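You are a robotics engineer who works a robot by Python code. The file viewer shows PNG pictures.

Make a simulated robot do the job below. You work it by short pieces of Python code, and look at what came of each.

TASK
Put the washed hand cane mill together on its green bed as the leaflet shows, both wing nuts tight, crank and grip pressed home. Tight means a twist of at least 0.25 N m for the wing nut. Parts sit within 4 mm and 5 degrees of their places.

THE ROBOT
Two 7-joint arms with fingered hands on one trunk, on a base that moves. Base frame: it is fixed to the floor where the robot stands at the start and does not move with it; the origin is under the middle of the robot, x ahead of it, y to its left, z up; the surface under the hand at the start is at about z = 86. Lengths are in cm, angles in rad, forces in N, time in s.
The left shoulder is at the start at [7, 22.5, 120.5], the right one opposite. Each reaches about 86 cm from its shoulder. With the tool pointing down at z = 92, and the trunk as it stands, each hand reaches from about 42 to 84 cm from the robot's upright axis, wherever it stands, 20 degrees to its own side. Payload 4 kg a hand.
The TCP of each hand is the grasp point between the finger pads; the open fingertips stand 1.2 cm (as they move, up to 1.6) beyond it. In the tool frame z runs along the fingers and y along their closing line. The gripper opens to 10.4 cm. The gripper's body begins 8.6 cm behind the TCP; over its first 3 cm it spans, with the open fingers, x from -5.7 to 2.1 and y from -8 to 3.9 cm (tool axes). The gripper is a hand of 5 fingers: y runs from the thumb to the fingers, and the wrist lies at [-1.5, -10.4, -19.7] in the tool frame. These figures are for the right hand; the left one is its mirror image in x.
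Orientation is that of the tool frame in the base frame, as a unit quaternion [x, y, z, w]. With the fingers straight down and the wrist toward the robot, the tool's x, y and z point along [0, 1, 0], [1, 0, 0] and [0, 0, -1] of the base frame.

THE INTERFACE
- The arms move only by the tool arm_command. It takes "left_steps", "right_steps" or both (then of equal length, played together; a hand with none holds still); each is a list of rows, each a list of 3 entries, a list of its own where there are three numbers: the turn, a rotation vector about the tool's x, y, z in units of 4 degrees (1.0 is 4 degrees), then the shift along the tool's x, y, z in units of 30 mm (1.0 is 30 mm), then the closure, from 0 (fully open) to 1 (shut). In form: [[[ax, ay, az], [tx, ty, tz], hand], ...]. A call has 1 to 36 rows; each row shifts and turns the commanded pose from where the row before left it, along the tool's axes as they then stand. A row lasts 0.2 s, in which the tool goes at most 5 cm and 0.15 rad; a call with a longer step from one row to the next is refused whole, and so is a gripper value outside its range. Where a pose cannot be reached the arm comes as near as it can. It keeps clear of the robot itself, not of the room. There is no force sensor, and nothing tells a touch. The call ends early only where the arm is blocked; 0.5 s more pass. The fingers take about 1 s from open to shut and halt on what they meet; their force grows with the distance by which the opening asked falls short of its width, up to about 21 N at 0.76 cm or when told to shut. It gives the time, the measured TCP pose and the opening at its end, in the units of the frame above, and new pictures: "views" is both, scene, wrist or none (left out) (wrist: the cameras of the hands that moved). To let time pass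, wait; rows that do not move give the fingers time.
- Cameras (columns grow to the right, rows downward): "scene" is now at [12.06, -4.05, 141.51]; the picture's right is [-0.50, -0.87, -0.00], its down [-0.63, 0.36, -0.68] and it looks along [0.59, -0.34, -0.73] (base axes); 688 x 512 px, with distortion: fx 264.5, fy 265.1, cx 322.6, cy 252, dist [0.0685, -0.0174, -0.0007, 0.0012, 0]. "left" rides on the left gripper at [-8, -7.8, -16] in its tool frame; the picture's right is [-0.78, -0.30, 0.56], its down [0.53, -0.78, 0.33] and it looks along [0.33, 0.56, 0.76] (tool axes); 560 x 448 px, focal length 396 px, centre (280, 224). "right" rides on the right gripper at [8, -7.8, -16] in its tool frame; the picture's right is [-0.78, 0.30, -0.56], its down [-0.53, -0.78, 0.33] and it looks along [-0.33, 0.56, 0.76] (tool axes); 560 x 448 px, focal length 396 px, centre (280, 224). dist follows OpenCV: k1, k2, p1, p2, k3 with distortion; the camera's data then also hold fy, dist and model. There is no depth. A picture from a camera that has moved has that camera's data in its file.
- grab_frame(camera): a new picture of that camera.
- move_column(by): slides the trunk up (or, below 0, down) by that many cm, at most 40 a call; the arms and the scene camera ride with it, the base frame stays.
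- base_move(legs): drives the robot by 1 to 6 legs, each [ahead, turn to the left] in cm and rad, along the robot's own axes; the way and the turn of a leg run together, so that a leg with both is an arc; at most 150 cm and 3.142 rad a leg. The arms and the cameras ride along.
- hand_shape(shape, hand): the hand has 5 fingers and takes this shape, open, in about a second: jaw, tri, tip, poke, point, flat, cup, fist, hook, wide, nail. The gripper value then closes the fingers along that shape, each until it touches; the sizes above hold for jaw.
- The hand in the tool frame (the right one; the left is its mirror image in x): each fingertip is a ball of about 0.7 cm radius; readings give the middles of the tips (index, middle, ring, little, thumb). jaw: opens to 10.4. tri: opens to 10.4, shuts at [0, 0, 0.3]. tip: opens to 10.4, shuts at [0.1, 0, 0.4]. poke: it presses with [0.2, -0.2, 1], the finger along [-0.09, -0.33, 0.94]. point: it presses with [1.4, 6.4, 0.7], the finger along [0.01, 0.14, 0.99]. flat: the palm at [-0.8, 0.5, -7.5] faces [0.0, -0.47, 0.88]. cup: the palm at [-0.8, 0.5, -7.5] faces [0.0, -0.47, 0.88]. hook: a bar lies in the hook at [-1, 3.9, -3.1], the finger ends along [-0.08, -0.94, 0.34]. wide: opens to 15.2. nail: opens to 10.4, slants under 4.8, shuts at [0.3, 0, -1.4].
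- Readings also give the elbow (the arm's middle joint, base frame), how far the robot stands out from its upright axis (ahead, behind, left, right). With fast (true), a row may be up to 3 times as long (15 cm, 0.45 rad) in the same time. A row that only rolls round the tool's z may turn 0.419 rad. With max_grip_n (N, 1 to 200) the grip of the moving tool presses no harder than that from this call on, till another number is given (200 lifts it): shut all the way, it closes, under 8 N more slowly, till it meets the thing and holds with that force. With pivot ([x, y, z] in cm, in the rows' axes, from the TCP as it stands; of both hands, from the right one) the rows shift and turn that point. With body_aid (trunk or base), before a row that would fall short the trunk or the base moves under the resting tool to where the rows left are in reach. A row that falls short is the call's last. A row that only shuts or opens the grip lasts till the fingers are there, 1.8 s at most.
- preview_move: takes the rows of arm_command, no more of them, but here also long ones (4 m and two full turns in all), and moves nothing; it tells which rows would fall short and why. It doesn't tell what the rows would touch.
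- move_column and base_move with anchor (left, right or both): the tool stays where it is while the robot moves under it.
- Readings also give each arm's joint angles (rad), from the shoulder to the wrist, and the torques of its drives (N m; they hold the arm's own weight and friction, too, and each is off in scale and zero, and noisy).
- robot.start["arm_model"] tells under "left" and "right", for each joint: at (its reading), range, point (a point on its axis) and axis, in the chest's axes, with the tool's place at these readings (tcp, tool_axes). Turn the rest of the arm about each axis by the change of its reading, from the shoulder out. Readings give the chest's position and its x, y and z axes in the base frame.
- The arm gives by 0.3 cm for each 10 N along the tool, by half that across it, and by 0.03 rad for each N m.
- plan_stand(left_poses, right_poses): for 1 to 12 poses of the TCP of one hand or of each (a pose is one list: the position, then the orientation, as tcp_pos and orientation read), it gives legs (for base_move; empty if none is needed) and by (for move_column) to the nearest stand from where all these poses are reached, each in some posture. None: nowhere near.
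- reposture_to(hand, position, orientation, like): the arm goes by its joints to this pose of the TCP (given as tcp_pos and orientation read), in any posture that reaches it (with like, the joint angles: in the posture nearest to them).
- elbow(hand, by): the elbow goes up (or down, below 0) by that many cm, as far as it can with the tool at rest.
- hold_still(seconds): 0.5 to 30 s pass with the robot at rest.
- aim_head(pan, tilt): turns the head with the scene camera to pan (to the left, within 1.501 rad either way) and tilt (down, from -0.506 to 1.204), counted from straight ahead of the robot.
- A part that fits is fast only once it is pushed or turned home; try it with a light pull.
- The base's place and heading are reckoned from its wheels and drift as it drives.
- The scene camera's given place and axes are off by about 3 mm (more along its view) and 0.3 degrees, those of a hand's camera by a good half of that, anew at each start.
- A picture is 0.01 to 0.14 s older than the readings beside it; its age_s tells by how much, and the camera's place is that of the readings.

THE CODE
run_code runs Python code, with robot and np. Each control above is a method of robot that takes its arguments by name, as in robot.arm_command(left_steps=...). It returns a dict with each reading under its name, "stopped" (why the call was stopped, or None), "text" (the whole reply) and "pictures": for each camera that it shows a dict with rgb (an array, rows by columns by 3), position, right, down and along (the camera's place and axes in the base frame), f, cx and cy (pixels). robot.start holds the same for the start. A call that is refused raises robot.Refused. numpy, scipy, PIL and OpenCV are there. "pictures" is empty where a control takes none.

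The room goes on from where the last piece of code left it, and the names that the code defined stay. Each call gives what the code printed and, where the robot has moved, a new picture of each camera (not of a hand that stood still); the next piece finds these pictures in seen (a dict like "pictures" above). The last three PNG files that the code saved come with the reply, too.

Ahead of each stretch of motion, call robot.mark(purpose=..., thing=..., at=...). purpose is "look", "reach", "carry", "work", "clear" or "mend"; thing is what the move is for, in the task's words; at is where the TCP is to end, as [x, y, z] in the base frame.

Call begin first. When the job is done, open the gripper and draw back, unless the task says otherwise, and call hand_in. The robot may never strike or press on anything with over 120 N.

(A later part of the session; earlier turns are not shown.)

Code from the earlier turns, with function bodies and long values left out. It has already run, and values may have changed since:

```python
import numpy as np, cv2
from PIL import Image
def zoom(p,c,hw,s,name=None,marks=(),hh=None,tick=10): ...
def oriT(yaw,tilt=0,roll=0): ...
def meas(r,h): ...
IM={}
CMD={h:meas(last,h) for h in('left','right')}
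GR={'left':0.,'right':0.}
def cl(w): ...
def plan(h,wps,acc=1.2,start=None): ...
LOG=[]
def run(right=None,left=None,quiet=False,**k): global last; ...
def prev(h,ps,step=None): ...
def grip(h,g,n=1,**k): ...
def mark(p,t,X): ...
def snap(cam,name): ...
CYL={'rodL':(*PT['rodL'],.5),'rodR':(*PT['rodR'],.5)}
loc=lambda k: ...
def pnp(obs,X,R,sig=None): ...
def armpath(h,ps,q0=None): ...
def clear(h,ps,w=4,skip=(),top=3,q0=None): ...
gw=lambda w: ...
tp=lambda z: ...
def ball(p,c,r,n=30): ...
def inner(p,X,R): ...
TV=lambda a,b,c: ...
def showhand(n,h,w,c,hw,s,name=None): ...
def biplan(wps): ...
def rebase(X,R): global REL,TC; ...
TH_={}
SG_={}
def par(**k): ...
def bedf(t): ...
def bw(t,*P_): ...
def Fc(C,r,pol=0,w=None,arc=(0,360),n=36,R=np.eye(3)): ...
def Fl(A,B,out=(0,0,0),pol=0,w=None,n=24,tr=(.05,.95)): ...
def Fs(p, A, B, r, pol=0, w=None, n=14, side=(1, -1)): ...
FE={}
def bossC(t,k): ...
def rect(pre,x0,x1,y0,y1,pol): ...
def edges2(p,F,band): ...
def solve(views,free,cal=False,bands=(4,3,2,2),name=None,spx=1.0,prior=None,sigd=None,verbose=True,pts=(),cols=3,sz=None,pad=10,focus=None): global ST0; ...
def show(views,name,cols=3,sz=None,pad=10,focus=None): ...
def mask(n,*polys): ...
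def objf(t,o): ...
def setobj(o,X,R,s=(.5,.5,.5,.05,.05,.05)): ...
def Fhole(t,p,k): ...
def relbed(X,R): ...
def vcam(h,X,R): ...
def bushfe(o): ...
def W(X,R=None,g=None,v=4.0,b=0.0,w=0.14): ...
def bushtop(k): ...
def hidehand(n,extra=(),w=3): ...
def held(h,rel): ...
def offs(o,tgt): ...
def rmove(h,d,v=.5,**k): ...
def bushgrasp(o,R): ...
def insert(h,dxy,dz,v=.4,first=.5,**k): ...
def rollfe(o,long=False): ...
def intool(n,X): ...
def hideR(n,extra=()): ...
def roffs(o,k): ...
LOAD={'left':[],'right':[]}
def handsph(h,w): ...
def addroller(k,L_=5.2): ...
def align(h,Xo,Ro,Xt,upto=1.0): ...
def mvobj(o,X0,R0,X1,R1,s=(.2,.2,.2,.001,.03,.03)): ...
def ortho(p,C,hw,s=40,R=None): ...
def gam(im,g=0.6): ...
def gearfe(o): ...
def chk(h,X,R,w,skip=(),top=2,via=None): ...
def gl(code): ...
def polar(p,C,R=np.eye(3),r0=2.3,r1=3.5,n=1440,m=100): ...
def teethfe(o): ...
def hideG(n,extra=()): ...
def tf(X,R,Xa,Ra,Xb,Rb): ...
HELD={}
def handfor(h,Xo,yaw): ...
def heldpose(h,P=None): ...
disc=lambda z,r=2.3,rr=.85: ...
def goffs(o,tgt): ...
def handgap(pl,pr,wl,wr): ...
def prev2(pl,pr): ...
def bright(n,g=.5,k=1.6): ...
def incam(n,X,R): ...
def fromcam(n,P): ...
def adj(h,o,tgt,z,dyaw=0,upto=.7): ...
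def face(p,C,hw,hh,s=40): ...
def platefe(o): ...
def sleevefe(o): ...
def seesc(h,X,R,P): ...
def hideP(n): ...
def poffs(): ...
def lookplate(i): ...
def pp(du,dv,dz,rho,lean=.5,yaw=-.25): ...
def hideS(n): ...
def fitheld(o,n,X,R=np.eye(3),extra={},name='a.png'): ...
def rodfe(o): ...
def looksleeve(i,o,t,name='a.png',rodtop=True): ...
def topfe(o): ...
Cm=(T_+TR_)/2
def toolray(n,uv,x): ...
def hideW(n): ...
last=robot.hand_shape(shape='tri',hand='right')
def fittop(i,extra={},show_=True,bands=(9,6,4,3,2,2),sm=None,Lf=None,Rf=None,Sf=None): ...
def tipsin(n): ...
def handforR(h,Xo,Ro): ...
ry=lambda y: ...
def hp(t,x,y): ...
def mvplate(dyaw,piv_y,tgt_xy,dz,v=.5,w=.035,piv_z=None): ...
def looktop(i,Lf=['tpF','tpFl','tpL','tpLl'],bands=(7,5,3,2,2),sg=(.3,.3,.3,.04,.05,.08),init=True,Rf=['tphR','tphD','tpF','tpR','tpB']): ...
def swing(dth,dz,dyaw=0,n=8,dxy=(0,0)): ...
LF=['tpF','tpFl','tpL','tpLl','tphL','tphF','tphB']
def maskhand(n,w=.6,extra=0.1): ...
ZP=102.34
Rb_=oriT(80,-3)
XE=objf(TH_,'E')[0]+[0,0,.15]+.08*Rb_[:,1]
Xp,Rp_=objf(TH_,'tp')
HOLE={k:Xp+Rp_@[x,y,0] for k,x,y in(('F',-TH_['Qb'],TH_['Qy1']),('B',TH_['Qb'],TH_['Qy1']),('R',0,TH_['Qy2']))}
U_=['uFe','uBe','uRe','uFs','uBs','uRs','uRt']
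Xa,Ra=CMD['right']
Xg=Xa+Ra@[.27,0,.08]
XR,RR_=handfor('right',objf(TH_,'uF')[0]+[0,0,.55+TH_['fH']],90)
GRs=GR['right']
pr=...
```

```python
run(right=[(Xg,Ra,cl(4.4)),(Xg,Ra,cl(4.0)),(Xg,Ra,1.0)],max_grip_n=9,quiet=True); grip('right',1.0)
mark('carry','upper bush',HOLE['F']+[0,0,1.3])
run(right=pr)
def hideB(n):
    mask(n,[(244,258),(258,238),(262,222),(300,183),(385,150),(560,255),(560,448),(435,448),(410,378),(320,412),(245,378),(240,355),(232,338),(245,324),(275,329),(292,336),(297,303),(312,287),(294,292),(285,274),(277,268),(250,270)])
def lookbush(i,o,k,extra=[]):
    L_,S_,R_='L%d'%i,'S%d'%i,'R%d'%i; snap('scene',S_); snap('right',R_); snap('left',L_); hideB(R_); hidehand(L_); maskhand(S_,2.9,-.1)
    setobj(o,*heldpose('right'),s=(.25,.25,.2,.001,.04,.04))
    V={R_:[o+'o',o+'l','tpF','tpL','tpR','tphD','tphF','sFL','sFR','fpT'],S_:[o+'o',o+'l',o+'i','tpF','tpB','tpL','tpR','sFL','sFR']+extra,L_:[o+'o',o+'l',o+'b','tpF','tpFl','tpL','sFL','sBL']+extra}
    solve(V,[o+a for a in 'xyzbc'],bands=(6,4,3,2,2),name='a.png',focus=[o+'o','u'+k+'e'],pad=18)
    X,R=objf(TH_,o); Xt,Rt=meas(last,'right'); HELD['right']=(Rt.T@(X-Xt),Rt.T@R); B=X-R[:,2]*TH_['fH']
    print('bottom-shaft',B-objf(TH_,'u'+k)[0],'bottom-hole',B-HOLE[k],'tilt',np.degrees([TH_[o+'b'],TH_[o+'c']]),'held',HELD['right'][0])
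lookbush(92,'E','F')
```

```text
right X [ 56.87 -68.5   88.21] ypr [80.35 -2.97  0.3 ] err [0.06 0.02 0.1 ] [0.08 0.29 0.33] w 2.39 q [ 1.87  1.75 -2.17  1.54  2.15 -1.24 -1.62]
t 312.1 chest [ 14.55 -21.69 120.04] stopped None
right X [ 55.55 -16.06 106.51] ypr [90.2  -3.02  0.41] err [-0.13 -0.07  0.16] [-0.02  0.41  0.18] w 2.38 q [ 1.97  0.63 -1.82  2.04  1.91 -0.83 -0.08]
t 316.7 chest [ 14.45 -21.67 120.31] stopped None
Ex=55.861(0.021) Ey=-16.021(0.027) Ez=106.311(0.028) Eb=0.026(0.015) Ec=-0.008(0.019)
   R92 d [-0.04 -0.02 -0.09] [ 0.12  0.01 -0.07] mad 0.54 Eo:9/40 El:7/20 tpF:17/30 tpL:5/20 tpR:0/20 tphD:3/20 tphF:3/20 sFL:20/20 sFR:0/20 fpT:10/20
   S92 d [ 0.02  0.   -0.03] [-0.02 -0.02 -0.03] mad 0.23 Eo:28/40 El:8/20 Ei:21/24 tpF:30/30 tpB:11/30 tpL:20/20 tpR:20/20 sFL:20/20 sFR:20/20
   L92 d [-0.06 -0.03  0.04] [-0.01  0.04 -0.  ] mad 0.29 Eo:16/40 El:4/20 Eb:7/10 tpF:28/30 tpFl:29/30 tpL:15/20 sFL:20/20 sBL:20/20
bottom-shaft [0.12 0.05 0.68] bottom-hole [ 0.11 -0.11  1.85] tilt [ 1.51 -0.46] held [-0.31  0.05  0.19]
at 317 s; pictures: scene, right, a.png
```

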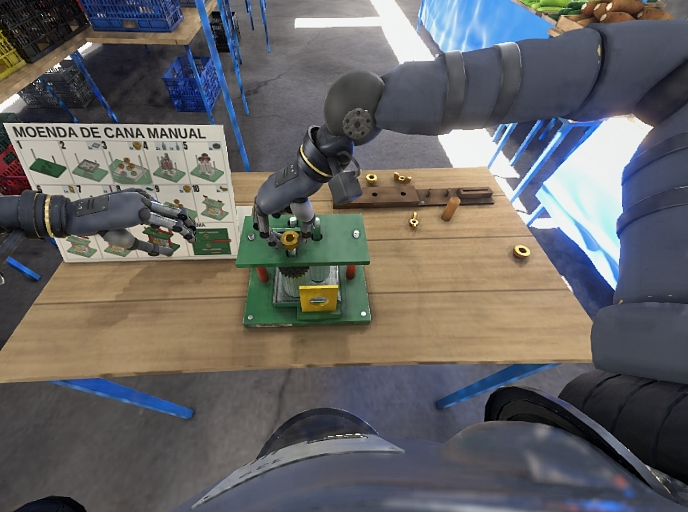

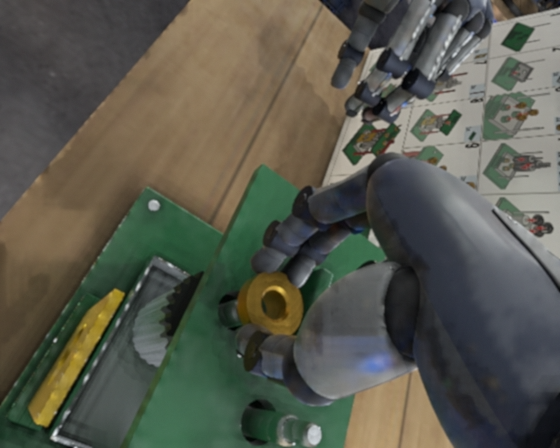

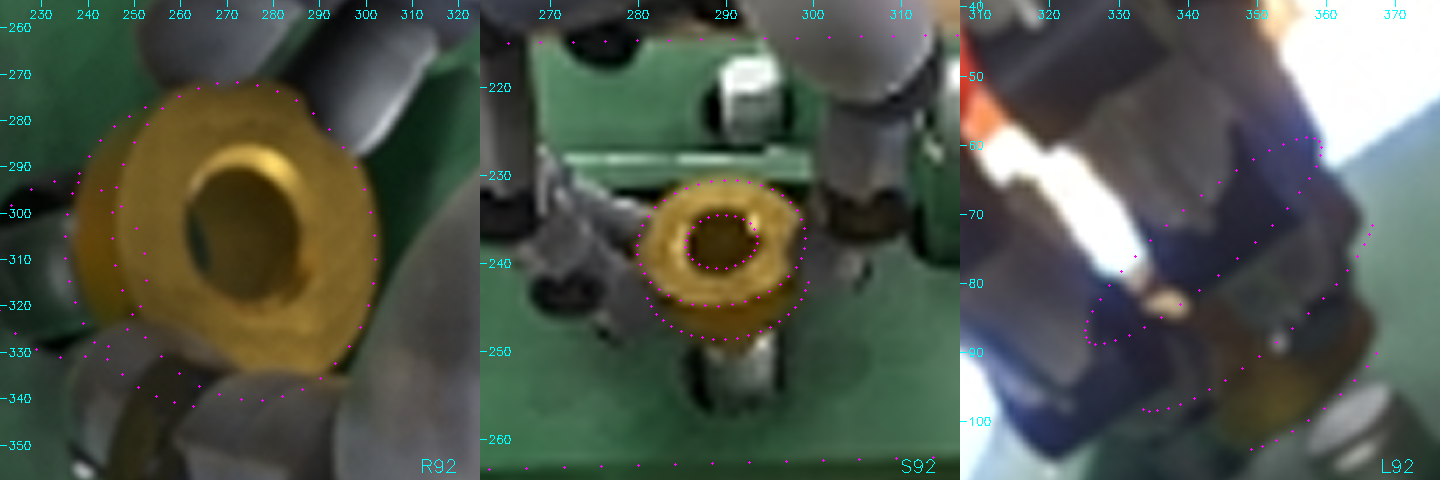

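```python
def bodyfe(o):
    def C(t,z): X,R=objf(t,o); return X+R[:,2]*z
    FE[o+'s']=lambda t,p:Fs(p,C(t,-t['fh']-.35),C(t,-t['fH']+.15),t['fb'],n=5)
for o in 'DEG': bodyfe(o)
def fitbush(i,o,k,Lf='bs',init=True):
    L_,S_,R_='L%d'%i,'S%d'%i,'R%d'%i
    if init: setobj(o,*heldpose('right'),s=(.25,.25,.2,.001,.06,.06))
    V={R_:[o+'o',o+'l',o+'i','tpF','tphD','sFL','fpT'],S_:[o+'o',o+'l',o+'i','tpF','tpB','tpL','tpR','sFL','sFR'],L_:[o+a for a in Lf]+['tpF','tpFl','tpL','sFL','sBL']}
    solve(V,[o+a for a in 'xyzbc'],bands=(6,4,3,2,2),name='a.png',focus=[o+'o','u'+k+'e'],pad=18)
    X,R=objf(TH_,o); Xt,Rt=meas(last,'right'); HELD['right']=(Rt.T@(X-Xt),Rt.T@R); B=X-R[:,2]*TH_['fH']
    print('bottom-shaft',B-objf(TH_,'u'+k)[0],'bottom-hole',B-HOLE[k],'tilt',np.degrees([TH_[o+'b'],TH_[o+'c']]),'held',HELD['right'][0])
setobj('E',objf(TH_,'E')[0]+[.03,.08,0],np.eye(3),s=(.25,.25,.2,.001,.06,.06)); fitbush(92,'E','F',init=False)
Image.fromarray(gam(zoom(IM['L92'],(350,88),30,14))).save('b.png')
```

```text
Ex=55.867(0.021) Ey=-15.986(0.025) Ez=106.293(0.034) Eb=0.022(0.017) Ec=-0.029(0.026)
   R92 d [-0.06  0.   -0.09] [ 0.12  0.01 -0.11] mad 0.52 Eo:15/40 El:9/20 Ei:6/24 tpF:17/30 tphD:5/20 sFL:20/20 fpT:19/20
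   S92 d [ 0.02  0.   -0.03] [-0.02 -0.02 -0.02] mad 0.21 Eo:28/40 El:8/20 Ei:20/24 tpF:30/30 tpB:11/30 tpL:20/20 tpR:20/20 sFL:20/20 sFR:20/20
   L92 d [-0.06 -0.03  0.05] [-0.    0.04 -0.01] mad 0.26 Eb:6/10 Es:6/10 tpF:28/30 tpFl:29/30 tpL:15/20 sFL:20/20 sBL:20/20
bottom-shaft [0.13 0.05 0.66] bottom-hole [ 0.12 -0.11  1.83] tilt [ 1.27 -1.65] held [-0.31  0.08  0.21]
at 317 s; pictures: a.png, b.png
```

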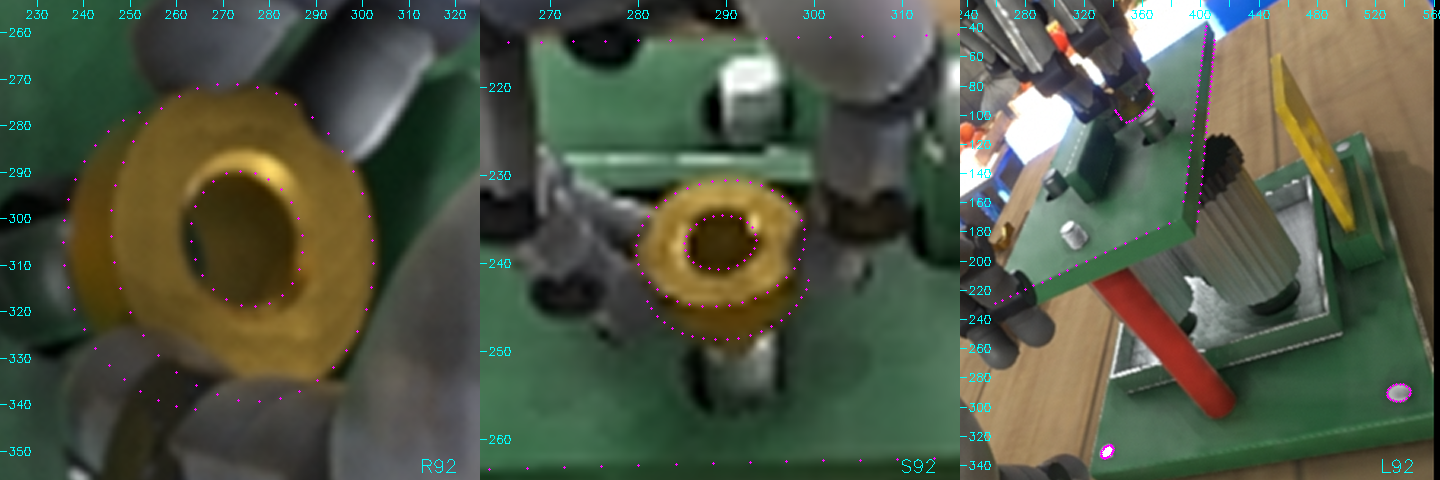

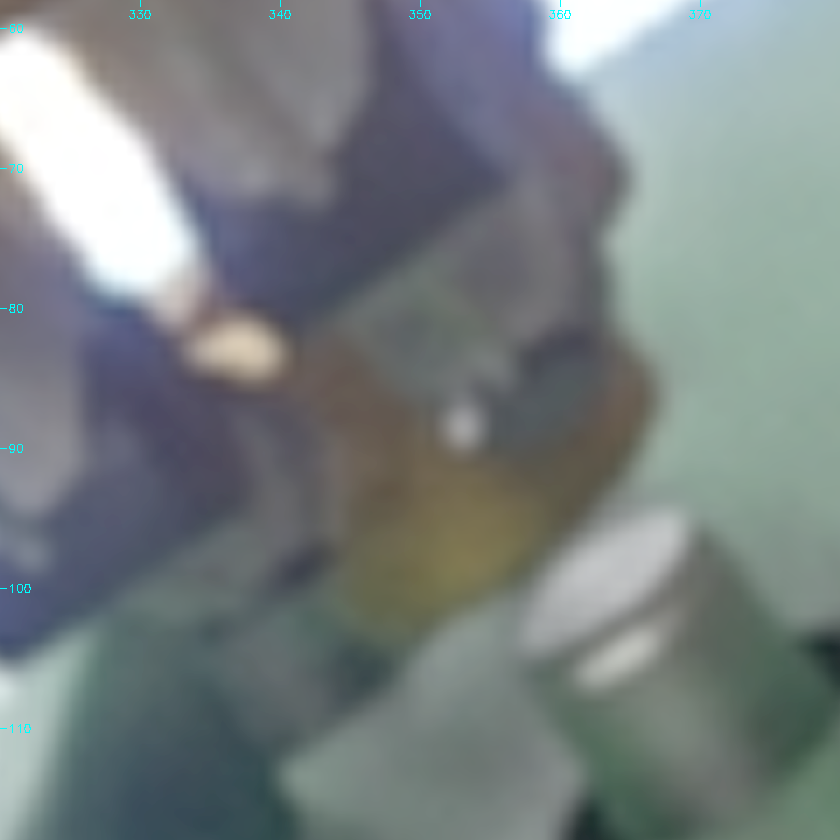

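```python
Xa=CMD['right'][0]; m0=meas(last,'right')[0]
run(right=plan('right',[W(Xa+[-.12,-.03,-.4],v=.3),W(Xa+[-.12,-.03,-1.1],v=.3),W(Xa+[-.11,.07,-1.55],v=.3)]))
print(meas(last,'right')[0]-m0,last['right_joint torques'],LOG[-2]['right_joint torques'])
def lookbush(i,o,k,**kw):
    L_,S_,R_='L%d'%i,'S%d'%i,'R%d'%i; snap('scene',S_); snap('right',R_); snap('left',L_); hideB(R_); hidehand(L_); maskhand(S_,2.9,-.1); fitbush(i,o,k,**kw)
lookbush(93,'E','F')
```

```text
right X [ 55.6  -15.96 104.87] ypr [90.2  -2.79  0.46] err [ 0.02 -0.05  0.07] [0.21 0.46 0.17] w 2.38 q [ 1.95  0.63 -1.84  2.05  1.86 -0.8  -0.06]
t 318.4 chest [ 14.45 -21.69 120.31] stopped None
[ 0.04  0.1  -1.64] [13.6, -0.66, 7.74, -2.5, -0.02, 0.82, 0.03] [13.93, 0.04, 7.99, -2.41, 0.08, 0.73, 0.06]
Ex=55.765(0.021) Ey=-15.968(0.027) Ez=104.789(0.036) Eb=0.027(0.016) Ec=-0.033(0.025)
   R93 d [-0.08  0.04 -0.11] [ 0.16 -0.   -0.05] mad 0.49 Eo:17/40 El:8/20 Ei:6/24 tpF:13/30 tphD:0/20 sFL:20/20 fpT:19/20
   S93 d [ 0.03 -0.   -0.04] [-0.02 -0.02 -0.02] mad 0.23 Eo:27/40 El:12/20 Ei:23/24 tpF:29/30 tpB:4/30 tpL:20/20 tpR:19/20 sFL:20/20 sFR:20/20
   L93 d [-0.05 -0.03  0.06] [ 0.01  0.05 -0.01] mad 0.26 Eb:6/10 Es:7/10 tpF:27/30 tpFl:27/30 tpL:15/20 sFL:20/20 sBL:20/20
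bottom-shaft [ 0.02  0.06 -0.84] bottom-hole [ 0.01 -0.1   0.33] tilt [ 1.52 -1.9 ] held [-0.17 -0.    0.08]
at 318 s; pictures: scene, right, a.png
```

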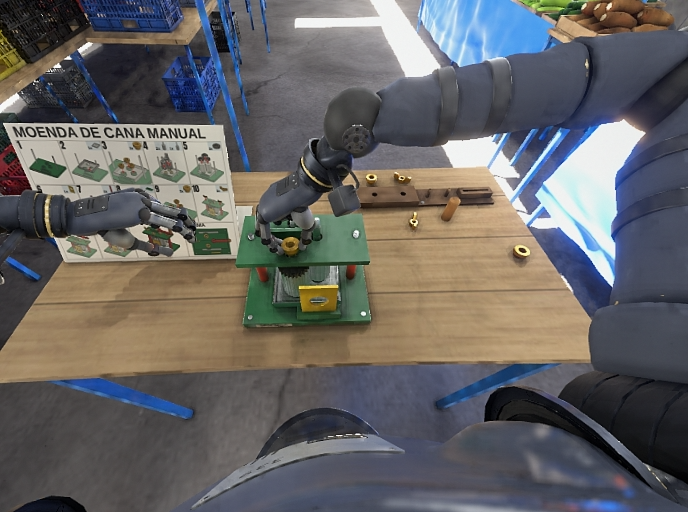

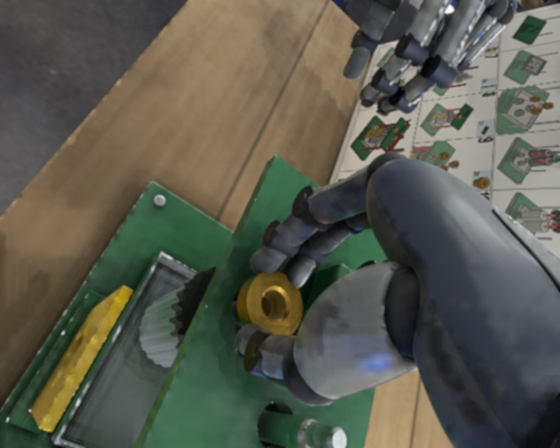

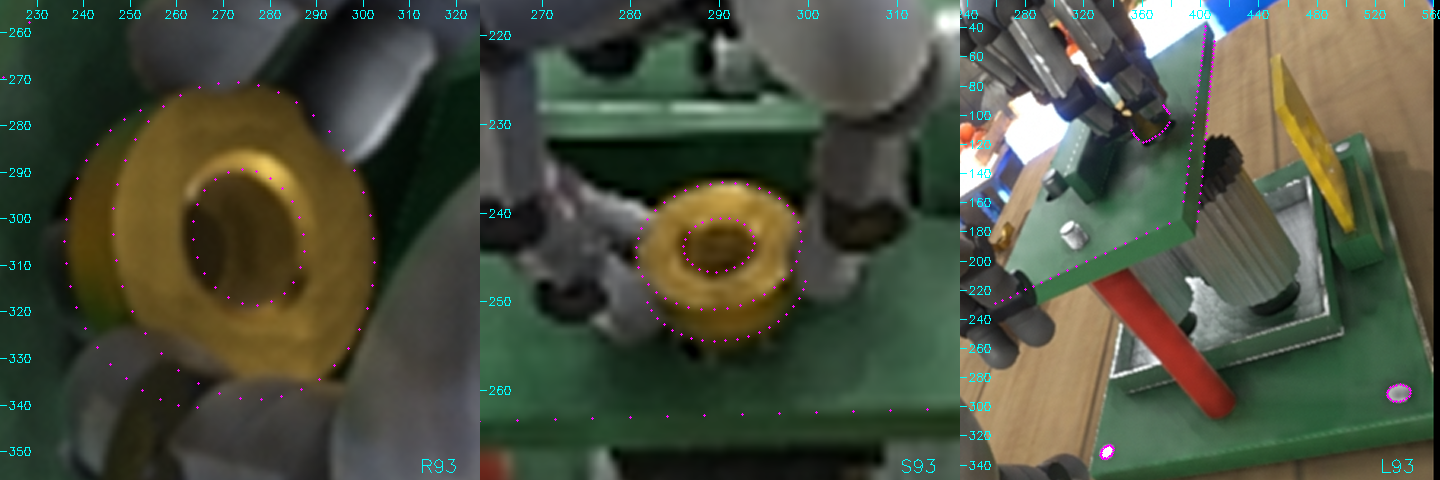

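```python
Xa=CMD['right'][0]; m0=meas(last,'right')[0]
run(right=plan('right',[W(Xa+[0,.07,-.2],v=.2),W(Xa+[0,.07,-1.2],v=.3)]))
print(meas(last,'right')[0]-m0,last['right_joint torques'])
lookbush(94,'E','F',Lf='')
```

```text
right X [ 55.49 -15.78 103.78] ypr [90.2  -2.79  0.46] err [-0.08  0.07  0.18] [0.21 0.46 0.17] w 2.37 q [ 1.93  0.63 -1.86  2.06  1.83 -0.78 -0.05]
t 319.7 chest [ 14.45 -21.68 120.31] stopped None
[-0.1   0.18 -1.09] [13.75, 0.29, 7.59, -2.1, -0.03, 0.69, 0.03]
Ex=55.740(0.044) Ey=-15.851(0.042) Ez=103.579(0.096) Eb=-0.010(0.020) Ec=-0.017(0.029)
   R94 d [-0.08 -0.06 -0.04] [ 0.04 -0.01 -0.04] mad 0.32 Eo:11/40 El:13/20 Ei:5/24 tpF:20/30 tphD:0/20 sFL:20/20 fpT:19/20
   S94 d [ 0.02  0.03 -0.02] [-0.   -0.01 -0.01] mad 0.32 Eo:29/40 El:8/20 Ei:17/24 tpF:26/30 tpB:3/30 tpL:19/20 tpR:17/20 sFL:20/20 sFR:20/20
   L94 d [-0.   -0.03  0.05] [-0.02  0.06 -0.1 ] mad 0.30 tpF:28/30 tpFl:27/30 tpL:15/20 sFL:16/20 sBL:20/20
bottom-shaft [ 0.07  0.21 -2.06] bottom-hole [ 0.06  0.05 -0.89] tilt [-0.56 -1.  ] held [-0.25 -0.06  0.2 ]
at 320 s; pictures: scene, right, a.png
```

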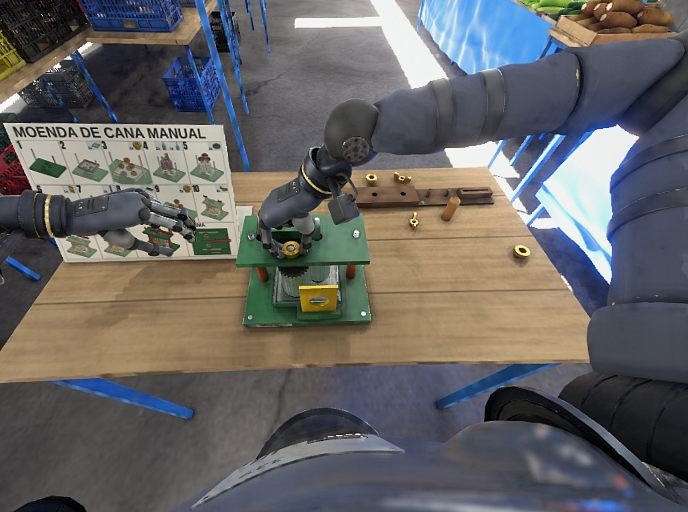

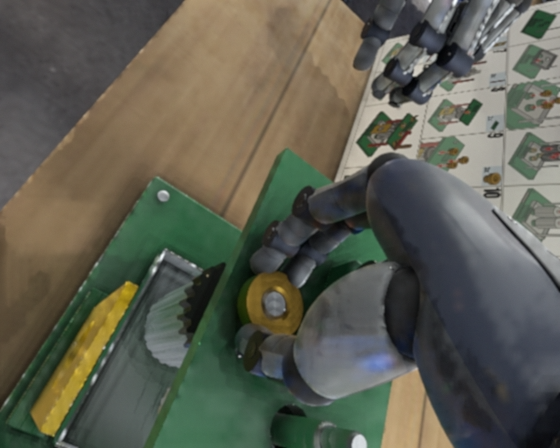

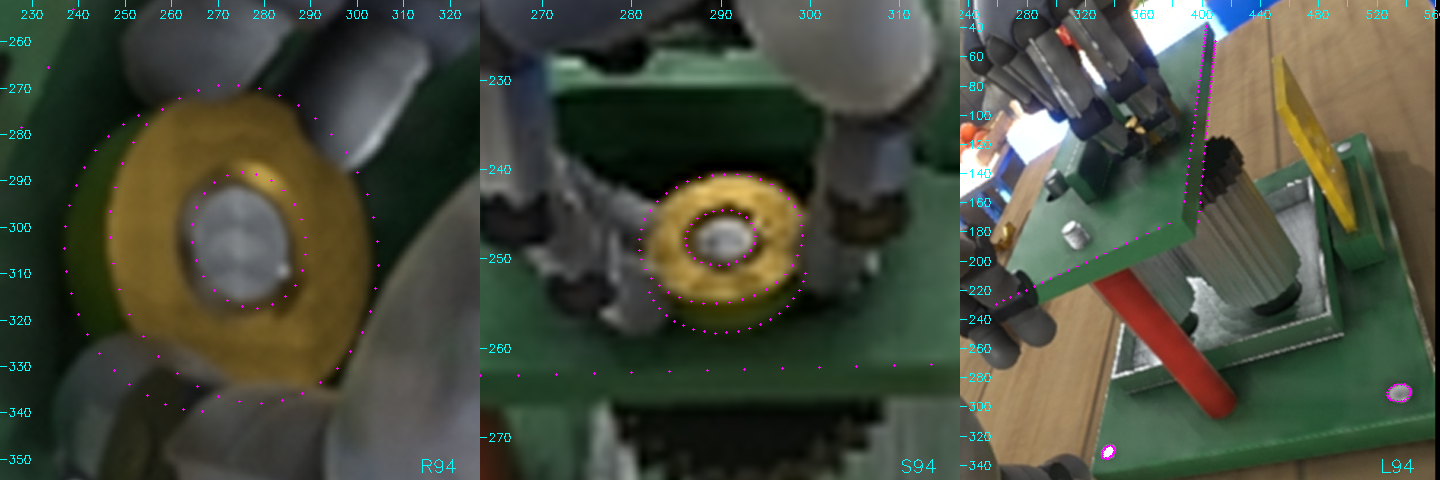

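```python
print(meas(last,'right'), CMD['right'], GR)
print(sorted(IM.keys())[-30:])
```

```text
(array([ 55.49, -15.78, 103.78]), array([[-1.  , -0.  , -0.01],
       [-0.  ,  1.  , -0.05],
       [ 0.01, -0.05, -1.  ]])) (array([ 55.58, -15.85, 103.6 ]), array([[-1.  ,  0.  , -0.  ],
       [ 0.  ,  1.  , -0.05],
       [ 0.  , -0.05, -1.  ]])) {'left': 0.6346153846153846, 'right': 1.0}
['S67', 'S68', 'S69', 'S7', 'S70', 'S71', 'S72', 'S73', 'S74', 'S75', 'S76', 'S77', 'S79', 'S8', 'S80', 'S81', 'S82', 'S83', 'S84', 'S85', 'S86', 'S87', 'S88', 'S89', 'S9', 'S90', 'S91', 'S92', 'S93', 'S94']
at 320 s; pictures: none, as the robot has not moved
```

```python
print(LOAD, CYL)
print({k:round(v,3) for k,v in TH_.items() if k[0] in 'fDEG'})
snap('right','tmpR'); snap('left','tmpL'); snap('scene','tmpS')
Image.fromarray(IM['tmpR']['rgb']).save('a.png');Image.fromarray(IM['tmpL']['rgb']).save('b.png');Image.fromarray(IM['tmpS']['rgb']).save('c.png')
```

```text
{'left': [], 'right': [(0, -0.1, 0.8, 1.65), (0, -0.1, 1.3, 1.0)]} {'rodL': (np.float64(59.383968200431326), np.float64(-8.140206073904016), np.float64(103.34049577382774), 0.47), 'rodR': (np.float64(59.54476306751691), np.float64(-28.066437257160878), np.float64(103.34049577382774), 0.47), 'grip': (np.float64(79.39926649447413), np.float64(-57.036011102924434), np.float64(92.8553255363137), 1.3), 'shaftB': (np.float64(63.10668297487752), np.float64(-15.930658909888608), np.float64(103.4438995122619), 0.67), 'shaftF': (np.float64(55.739480803104875), np.float64(-15.99472295164677), np.float64(103.4438995122619), 0.67), 'shaftR': (59.46, -20.6, 107.1, 0.67), 'top0_0': (np.float64(55.14732524003634), np.float64(-28.460575844693825), 102.34, 1.8), 'top0_1': (np.float64(55.14732524003634), np.float64(-26.400575844693826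), 102.34, 1.8), 'top0_2': (np.float64(55.14732524003634), np.float64(-24.340575844693824), 102.34, 1.8), 'top0_3': (np.float64(55.14732524003634), np.float64(-22.280575844693825), 102.34, 1.8), 'top0_4': (np.float64(55.14732524003634), np.float64(-20.220575844693826), 102.34, 1.8), 'top0_5': (np.float64(55.14732524003634), np.float64(-18.160575844693824), 102.34, 1.8), 'top0_6': (np.float64(55.14732524003634), np.float64(-16.100575844693825), 102.34, 1.8), 'top0_7': (np.float64(55.14732524003634), np.float64(-14.040575844693825), 102.34, 1.8), 'top0_8': (np.float64(55.14732524003634), np.float64(-11.980575844693824), 102.34, 1.8), 'top0_9': (np.float64(55.14732524003634), np.float64(-9.920575844693825), 102.34, 1.8), 'top0_10': (np.float64(55.14732524003634), np.float64(-7.860575844693823), 102.34, 1.8), 'top1_0': (np.float64(57.297325240036336), np.float64(-28.460575844693825), 102.34, 1.8), 'top1_1': (np.float64(57.297325240036336), np.float64(-26.400575844693826), 102.34, 1.8), 'top1_2': (np.float64(57.297325240036336), np.float64(-24.340575844693824), 102.34, 1.8), 'top1_3': (np.float64(57.297325240036336), np.float64(-22.280575844693825), 102.34, 1.8), 'top1_4': (np.float64(57.297325240036336), np.float64(-20.220575844693826), 102.34, 1.8), 'top1_5': (np.float64(57.297325240036336), np.float64(-18.160575844693824), 102.34, 1.8), 'top1_6': (np.float64(57.297325240036336), np.float64(-16.100575844693825), 102.34, 1.8), 'top1_7': (np.float64(57.297325240036336), np.float64(-14.040575844693825), 102.34, 1.8), 'top1_8': (np.float64(57.297325240036336), np.float64(-11.980575844693824), 102.34, 1.8), 'top1_9': (np.float64(57.297325240036336), np.float64(-9.920575844693825), 102.34, 1.8), 'top1_10': (np.float64(57.297325240036336), np.float64(-7.860575844693823), 102.34, 1.8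), 'top2_0': (np.float64(59.447325240036335), np.float64(-28.460575844693825), 102.34, 1.8), 'top2_1': (np.float64(59.447325240036335), np.float64(-26.400575844693826), 102.34, 1.8), 'top2_2': (np.float64(59.447325240036335), np.float64(-24.340575844693824), 102.34, 1.8), 'top2_3': (np.float64(59.447325240036335), np.float64(-22.280575844693825), 102.34, 1.8), 'top2_4': (np.float64(59.447325240036335), np.float64(-20.220575844693826), 102.34, 1.8), 'top2_5': (np.float64(59.447325240036335), np.float64(-18.160575844693824), 102.34, 1.8), 'top2_6': (np.float64(59.447325240036335), np.float64(-16.100575844693825), 102.34, 1.8), 'top2_7': (np.float64(59.447325240036335), np.float64(-14.040575844693825), 102.34, 1.8), 'top2_8': (np.float64(59.447325240036335), np.float64(-11.980575844693824), 102.34, 1.8), 'top2_9': (np.float64(59.447325240036335), np.float64(-9.920575844693825), 102.34, 1.8), 'top2_10': (np.float64(59.447325240036335), np.float64(-7.860575844693823), 102.34, 1.8), 'top3_0': (np.float64(61.597325240036334), np.float64(-28.460575844693825), 102.34, 1.8), 'top3_1': (np.float64(61.597325240036334), np.float64(-26.400575844693826), 102.34, 1.8), 'top3_2': (np.float64(61.597325240036334), np.float64(-24.340575844693824), 102.34, 1.8), 'top3_3': (np.float64(61.597325240036334), np.float64(-22.280575844693825), 102.34, 1.8), 'top3_4': (np.float64(61.597325240036334), np.float64(-20.220575844693826), 102.34, 1.8), 'top3_5': (np.float64(61.597325240036334), np.float64(-18.160575844693824), 102.34, 1.8), 'top3_6': (np.float64(61.597325240036334), np.float64(-16.100575844693825), 102.34, 1.8), 'top3_7': (np.float64(61.597325240036334), np.float64(-14.040575844693825), 102.34, 1.8), 'top3_8': (np.float64(61.597325240036334), np.float64(-11.980575844693824), 102.34, 1.8),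 'top3_9': (np.float64(61.597325240036334), np.float64(-9.920575844693825), 102.34, 1.8), 'top3_10': (np.float64(61.597325240036334), np.float64(-7.860575844693823), 102.34, 1.8), 'top4_0': (np.float64(63.74732524003633), np.float64(-28.460575844693825), 102.34, 1.8), 'top4_1': (np.float64(63.74732524003633), np.float64(-26.400575844693826), 102.34, 1.8), 'top4_2': (np.float64(63.74732524003633), np.float64(-24.340575844693824), 102.34, 1.8), 'top4_3': (np.float64(63.74732524003633), np.float64(-22.280575844693825), 102.34, 1.8), 'top4_4': (np.float64(63.74732524003633), np.float64(-20.220575844693826), 102.34, 1.8), 'top4_5': (np.float64(63.74732524003633), np.float64(-18.160575844693824), 102.34, 1.8), 'top4_6': (np.float64(63.74732524003633), np.float64(-16.100575844693825), 102.34, 1.8), 'top4_7': (np.float64(63.74732524003633), np.float64(-14.040575844693825), 102.34, 1.8), 'top4_8': (np.float64(63.74732524003633), np.float64(-11.980575844693824), 102.34, 1.8), 'top4_9': (np.float64(63.74732524003633), np.float64(-9.920575844693825), 102.34, 1.8), 'top4_10': (np.float64(63.74732524003633), np.float64(-7.860575844693823), 102.34, 1.8), 'rib0': (np.float64(59.44384524003633), np.float64(-17.760575844693825), 104.59, 0.55), 'rib1': (np.float64(59.437382382893475), np.float64(-17.01771870183668), 104.59, 0.55), 'rib2': (np.float64(59.43091952575062), np.float64(-16.274861558979538), 104.59, 0.55), 'rib3': (np.float64(59.42445666860776), np.float64(-15.532004416122396), 104.59, 0.55), 'rib4': (np.float64(59.4179938114649), np.float64(-14.789147273265254), 104.59, 0.55), 'rib5': (np.float64(59.411530954322046), np.float64(-14.04629013040811), 104.59, 0.55), 'rib6': (np.float64(59.40506809717919), np.float64(-13.303432987550966), 104.59, 0.55), 'rib7': (np.float64(59.39860524003633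), np.float64(-12.560575844693824), 104.59, 0.55)}
{'fr': 1.64, 'fh': 1.0, 'fi': 0.701, 'fb': 1.072, 'fH': 2.131, 'Gh': 1.401, 'Gb': 0.0, 'GH': 2.3, 'Gt': 1.112, 'Gr': 3.117, 'Gq': 2.785, 'fpx': 49.939, 'fpy': -20.78, 'fpz': 99.745, 'fpa': -3.135, 'fpb': 0.002, 'fpc': -0.004, 'Dx': 65.959, 'Dy': -70.854, 'Dz': 88.048, 'Da': 0.0, 'Db': 0.0, 'Dc': 0.0, 'Ex': 55.74, 'Ey': -15.851, 'Ez': 103.579, 'Ea': 0.0, 'Eb': -0.01, 'Ec': -0.017, 'Gx': 95.799, 'Gy': -38.076, 'Gz': 88.047, 'Ga': 0.0, 'Gc': 0.0}
at 320 s; pictures: a.png, b.png, c.png
```

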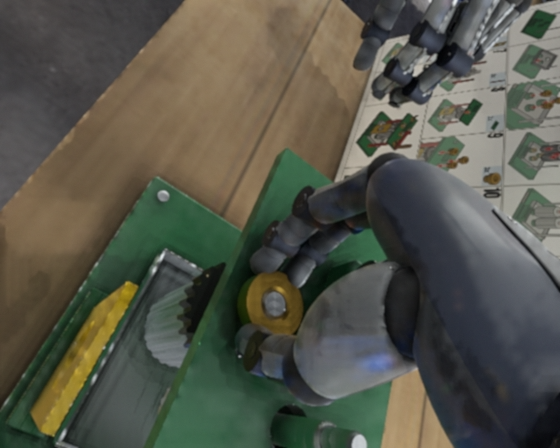

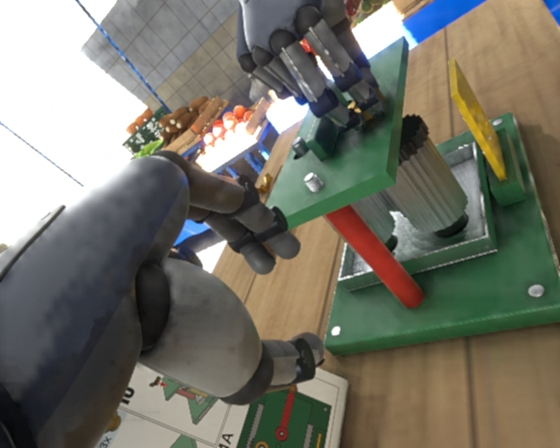

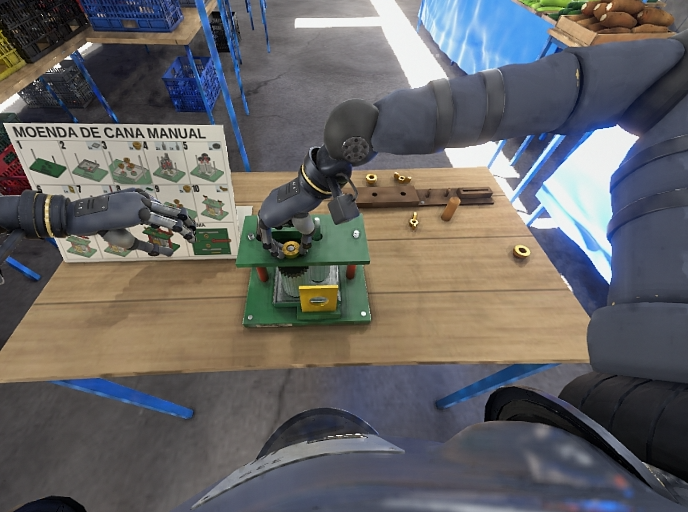

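```python
X,R=CMD['right']; LOAD['right']=[]
mark('clear','upper bush (front)',X+[0,-1,6])
ps=[(X,R,cl(4.0)),(X,R,cl(4.5))]; GR['right']=cl(4.5)
ps+=plan('right',[W(X+[0,0,2.5],v=1.5,b=1),W(X+[0,-1,6],oriT(89,-3),cl(4.8),v=2.5)])
print(clear('right',ps[3:],4.5,skip=['shaftF']))
run(right=ps)
snap('right','R95'); snap('left','L95'); snap('scene','S95')
setobj('E',np.array([55.70,-15.94,103.35]),np.eye(3),s=(.1,.1,.3,.001,.02,.02))
hideB('R95'); hidehand('L95'); maskhand('S95',4.8,-.1)
solve({'R95':['Eo','El','Ei','tpF','tphD','sFL','fpT','uFe'],'S95':['Eo','El','Ei','tpF','tpB','tpL','tpR','sFL','sFR'],'L95':['Eo','El','tpF','tpFl','tpL','sFL','sBL']},['Ex','Ey','Ez'],bands=(6,4,3,2,2),name='a.png',focus=['Eo','uFe'],pad=18)
```

```text
([('rib6', (1.8, 0, [-1, 3, 0])), ('rib7', (1.8, 0, [-1, 3, 0])), ('rib5', (1.9, 0, [-1, 3, 0]))], 'IK ok', [2.02, 0.66, -1.77, 2.04, 1.96, -0.89, -0.08], 'elbow', [53.0, -57.0, 132.0])
right X [ 55.55 -16.84 109.77] ypr [89.25 -2.75  0.21] err [-0.02  0.01  0.17] [0.26 0.21 0.24] w 4.69 q [ 2.02  0.67 -1.77  2.04  1.97 -0.9  -0.08]
t 322.5 chest [ 14.46 -21.81 120.19] stopped None
Ex=55.712(0.017) Ey=-15.957(0.019) Ez=103.254(0.024)
   R95 d [-0.   -0.01  0.06] [ 0.08 -0.06 -0.03] mad 0.42 Eo:37/40 El:4/20 Ei:20/24 tpF:20/30 tphD:4/20 sFL:18/20 fpT:19/20 uFe:8/16
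   S95 d [ 0.01  0.03 -0.02] [-0.02 -0.    0.  ] mad 0.18 Eo:40/40 El:4/20 Ei:10/24 tpF:30/30 tpB:17/30 tpL:19/20 tpR:20/20 sFL:20/20 sFR:20/20
   L95 d [-0.02 -0.04  0.04] [-0.03  0.05 -0.06] mad 0.31 Eo:40/40 El:9/20 tpF:29/30 tpFl:26/30 tpL:15/20 sFL:18/20 sBL:20/20
at 323 s; pictures: scene, right, a.png
```

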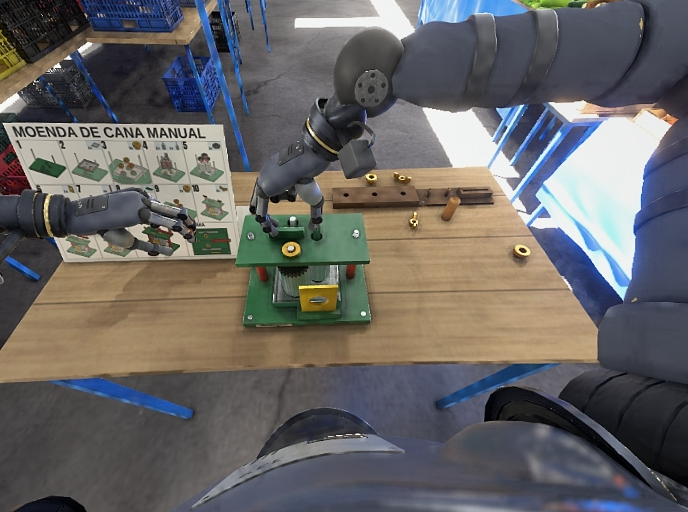

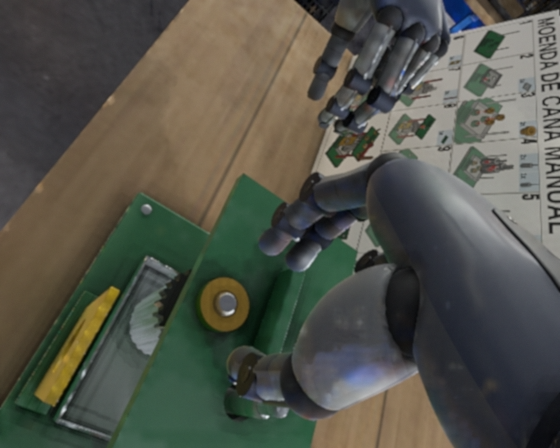

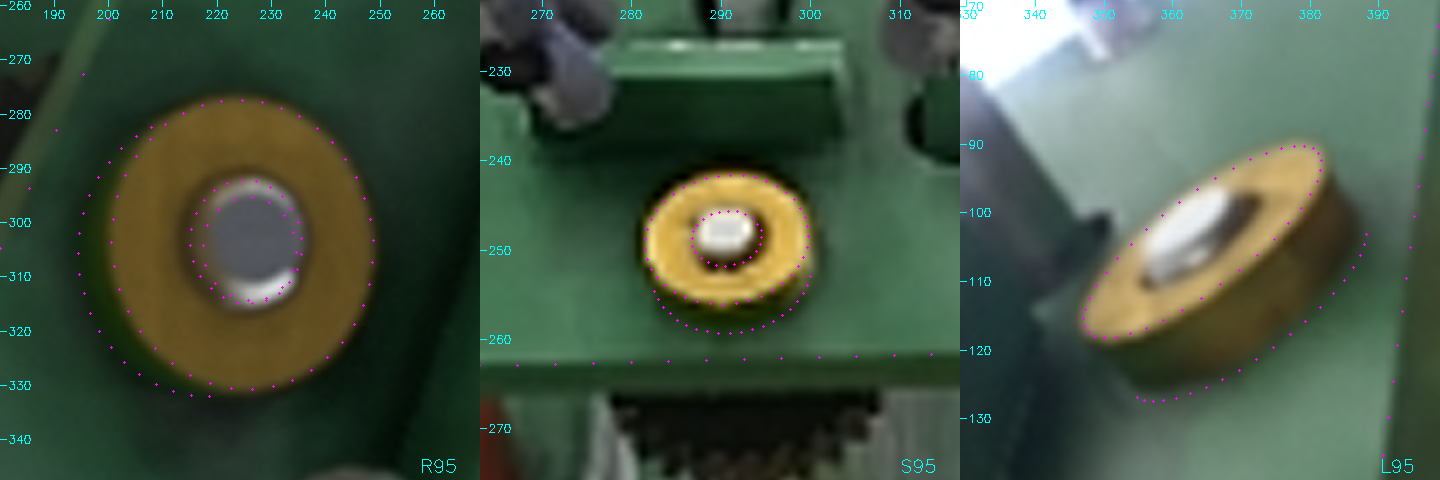

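```python
XD=objf(TH_,'D')[0]; Rg=oriT(80,-3); Xg=XD+[0,0,.15]
mark('reach','upper bush (back)',Xg)
ps=plan('right',[W([56,-34,110],oriT(87,-3),v=4.5,b=8),W(Xg+[-1,3,10],Rg,v=4.5,b=6),W(Xg+[0,0,3.0],Rg,cl(4.8),v=3)])
print(clear('right',ps,4.8)); prev('right',ps)
```

```text
([('shaftR', (2.2, 2, [-1, 3, 0])), ('rib4', (4.3, 0, [-1, 3, 0])), ('rib0', (4.4, 1, [-1, 3, 0]))], 'IK ok', [1.71, 1.44, -2.04, 1.14, 2.35, -1.32, -1.72], 'elbow', [37.0, -74.0, 120.0])
right 17 rows: ['every row is in reach']
at 323 s; pictures: scene
```

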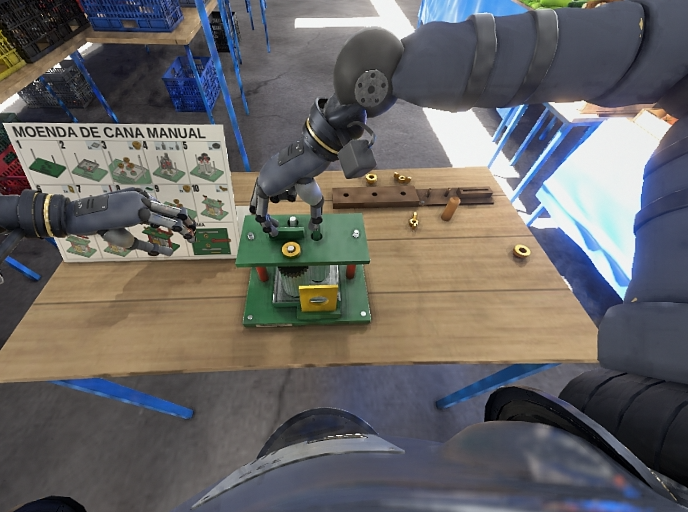

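```python
ps=plan('right',[W([56,-34,110],oriT(87,-3),v=4.5,b=8),W(Xg+[-1,3,10],Rg,v=4.5,b=6),W(Xg+[0,0,3.0],Rg,cl(4.8),v=3),W(Xg,v=1.3)])
run(right=ps)
snap('right','R96'); snap('scene','S96'); hideB('R96'); maskhand('S96',4.8,-.1)
for a in 'xyz': SG_['D'+a]=.25
SG_['Dz']=.02
solve({'R96':['Do','Di','Dl'],'S96':['Do','Di','tpF','tpR','sFR','sFL']},['Dx','Dy','Dz'],bands=(8,6,4,3,2),name='a.png',focus=['Do'],pad=25,cols=2)
print(intool('R96',objf(TH_,'D')[0]))
```

```text
right X [ 65.94 -70.76  88.18] ypr [80.24 -2.93  0.18] err [-0.02  0.1  -0.02] [0.1  0.17 0.23] w 4.73 q [ 1.48  1.41 -1.9   1.09  2.39 -1.26 -1.8 ]
t 326.7 chest [ 14.55 -21.69 120.98] stopped None
Dx=65.938(0.066) Dy=-70.877(0.061) Dz=88.045(0.020)
   R96 d [-0.01 -0.01 -0.05] [-0.    0.01 -0.  ] mad 0.65 Do:13/40 Di:7/24 Dl:7/20
   S96 d [0.03 0.02 0.01] [-0.02 -0.01  0.01] mad 0.17 Do:39/40 Di:24/24 tpF:29/30 tpR:20/20 sFR:20/20 sFL:20/20
[-0.05 -0.09  0.17]
at 327 s; pictures: scene, right, a.png
```

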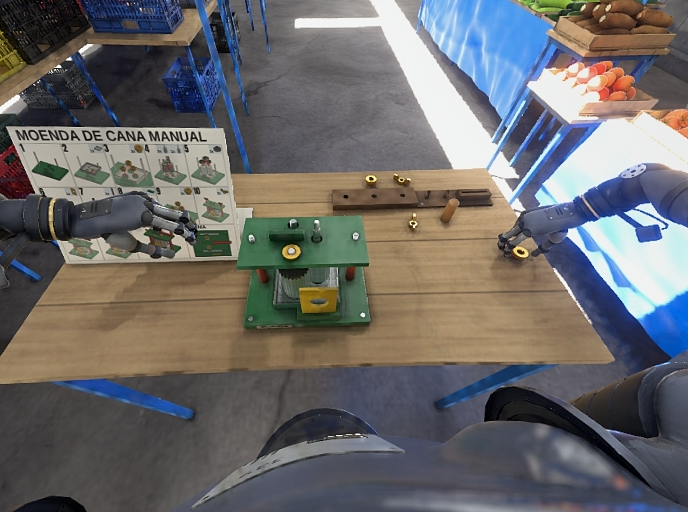

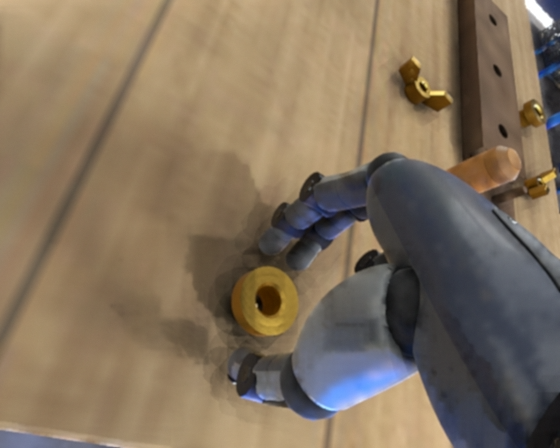

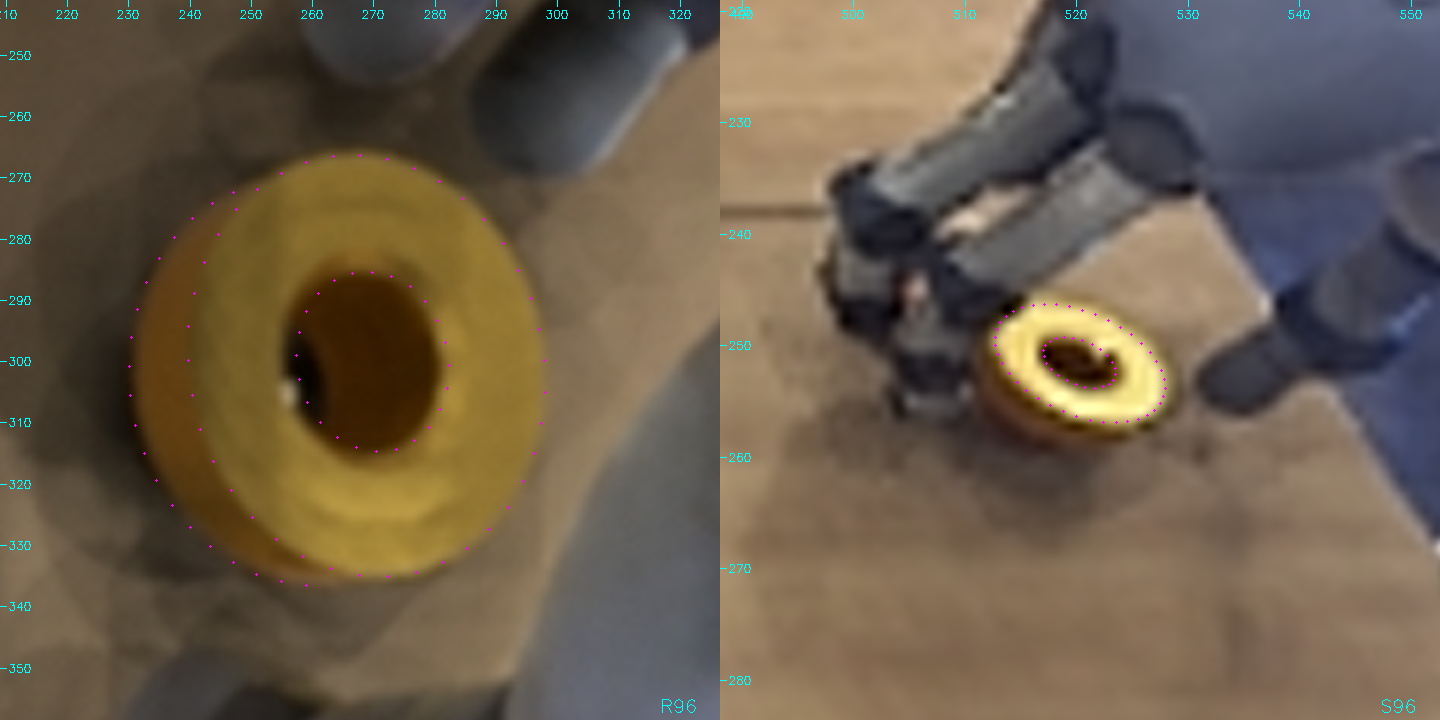

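```python
grip('right',1.0,max_grip_n=9)
Xa,Ra=CMD['right']; HELD['right']=(np.array([0,-.1,.17]),Ra.T); LOAD['right']=[(0,-0.1,0.8,1.65),(0,-0.1,1.3,1.0)]
uB=objf(TH_,'uB')[0]; Xh,Rh=handfor('right',uB+[0,0,.55+TH_['fH']],90)
ps=plan('right',[W(Xa+[0,0,4],v=2.5,b=2),W([65,-58,108],oriT(84,-3),v=4.5,b=8),W([64,-30,111],Rh,v=4.5,b=6),W(Xh+[0,0,3],Rh,v=3,b=2),W(Xh,v=1.2)])
print(clear('right',ps,2.4,skip=['shaftB'])); prev('right',ps)
mark('carry','upper bush (back)',Xh)
if 2.0<last['right_grip_width']<2.8:
    run(right=ps); lookbush(97,'D','B')
```

```text
right X [ 66.18 -70.71  88.18] ypr [80.23 -2.9   0.07] err [ 0.23  0.14 -0.02] [0.11 0.05 0.23] w 2.72 q [ 1.48  1.4  -1.9   1.09  2.39 -1.26 -1.79]
t 328.8 chest [ 14.54 -21.69 120.98] stopped None
([('top3_6', (1.5, 20, [0, 0, 1])), ('top3_7', (1.5, 20, [0, 0, 1])), ('top4_5', (1.5, 20, [0, 0, 1]))], 'IK ok', [1.82, 0.6, -1.73, 1.78, 1.94, -0.94, -0.3], 'elbow', [55.0, -55.0, 128.0])
right 21 rows: ['every row is in reach']
right X [ 62.89 -15.74 106.32] ypr [90.31 -3.22  0.26] err [-0.17  0.11  0.06] [-0.22  0.26  0.29] w 2.62 q [ 1.81  0.6  -1.71  1.78  1.94 -0.96 -0.3 ]
t 333.4 chest [ 14.46 -21.69 120.88] stopped None
Dx=62.954(0.025) Dy=-15.807(0.025) Dz=106.215(0.034) Db=0.010(0.017) Dc=-0.041(0.026)
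   R97 d [-0.02  0.05 -0.03] [0.04 0.06 0.07] mad 0.35 Do:14/40 Dl:3/20 Di:3/24 tpF:4/30 tphD:11/20 sFL:20/20 fpT:0/20
   S97 d [ 0.02  0.01 -0.03] [-0.01 -0.02 -0.03] mad 0.25 Do:25/40 Dl:13/20 Di:24/24 tpF:27/30 tpB:27/30 tpL:18/20 tpR:20/20 sFL:20/20 sFR:20/20
   L97 d [-0.01 -0.03  0.07] [-0.01  0.06 -0.07] mad 0.24 Db:10/10 Ds:10/10 tpF:29/30 tpFl:27/30 tpL:11/20 sFL:18/20 sBL:20/20
bottom-shaft [-0.11  0.07  0.67] bottom-hole [-0.14 -0.04  1.77] tilt [ 0.55 -2.33] held [-0.06 -0.06  0.11]
at 333 s; pictures: scene, right, a.png
```

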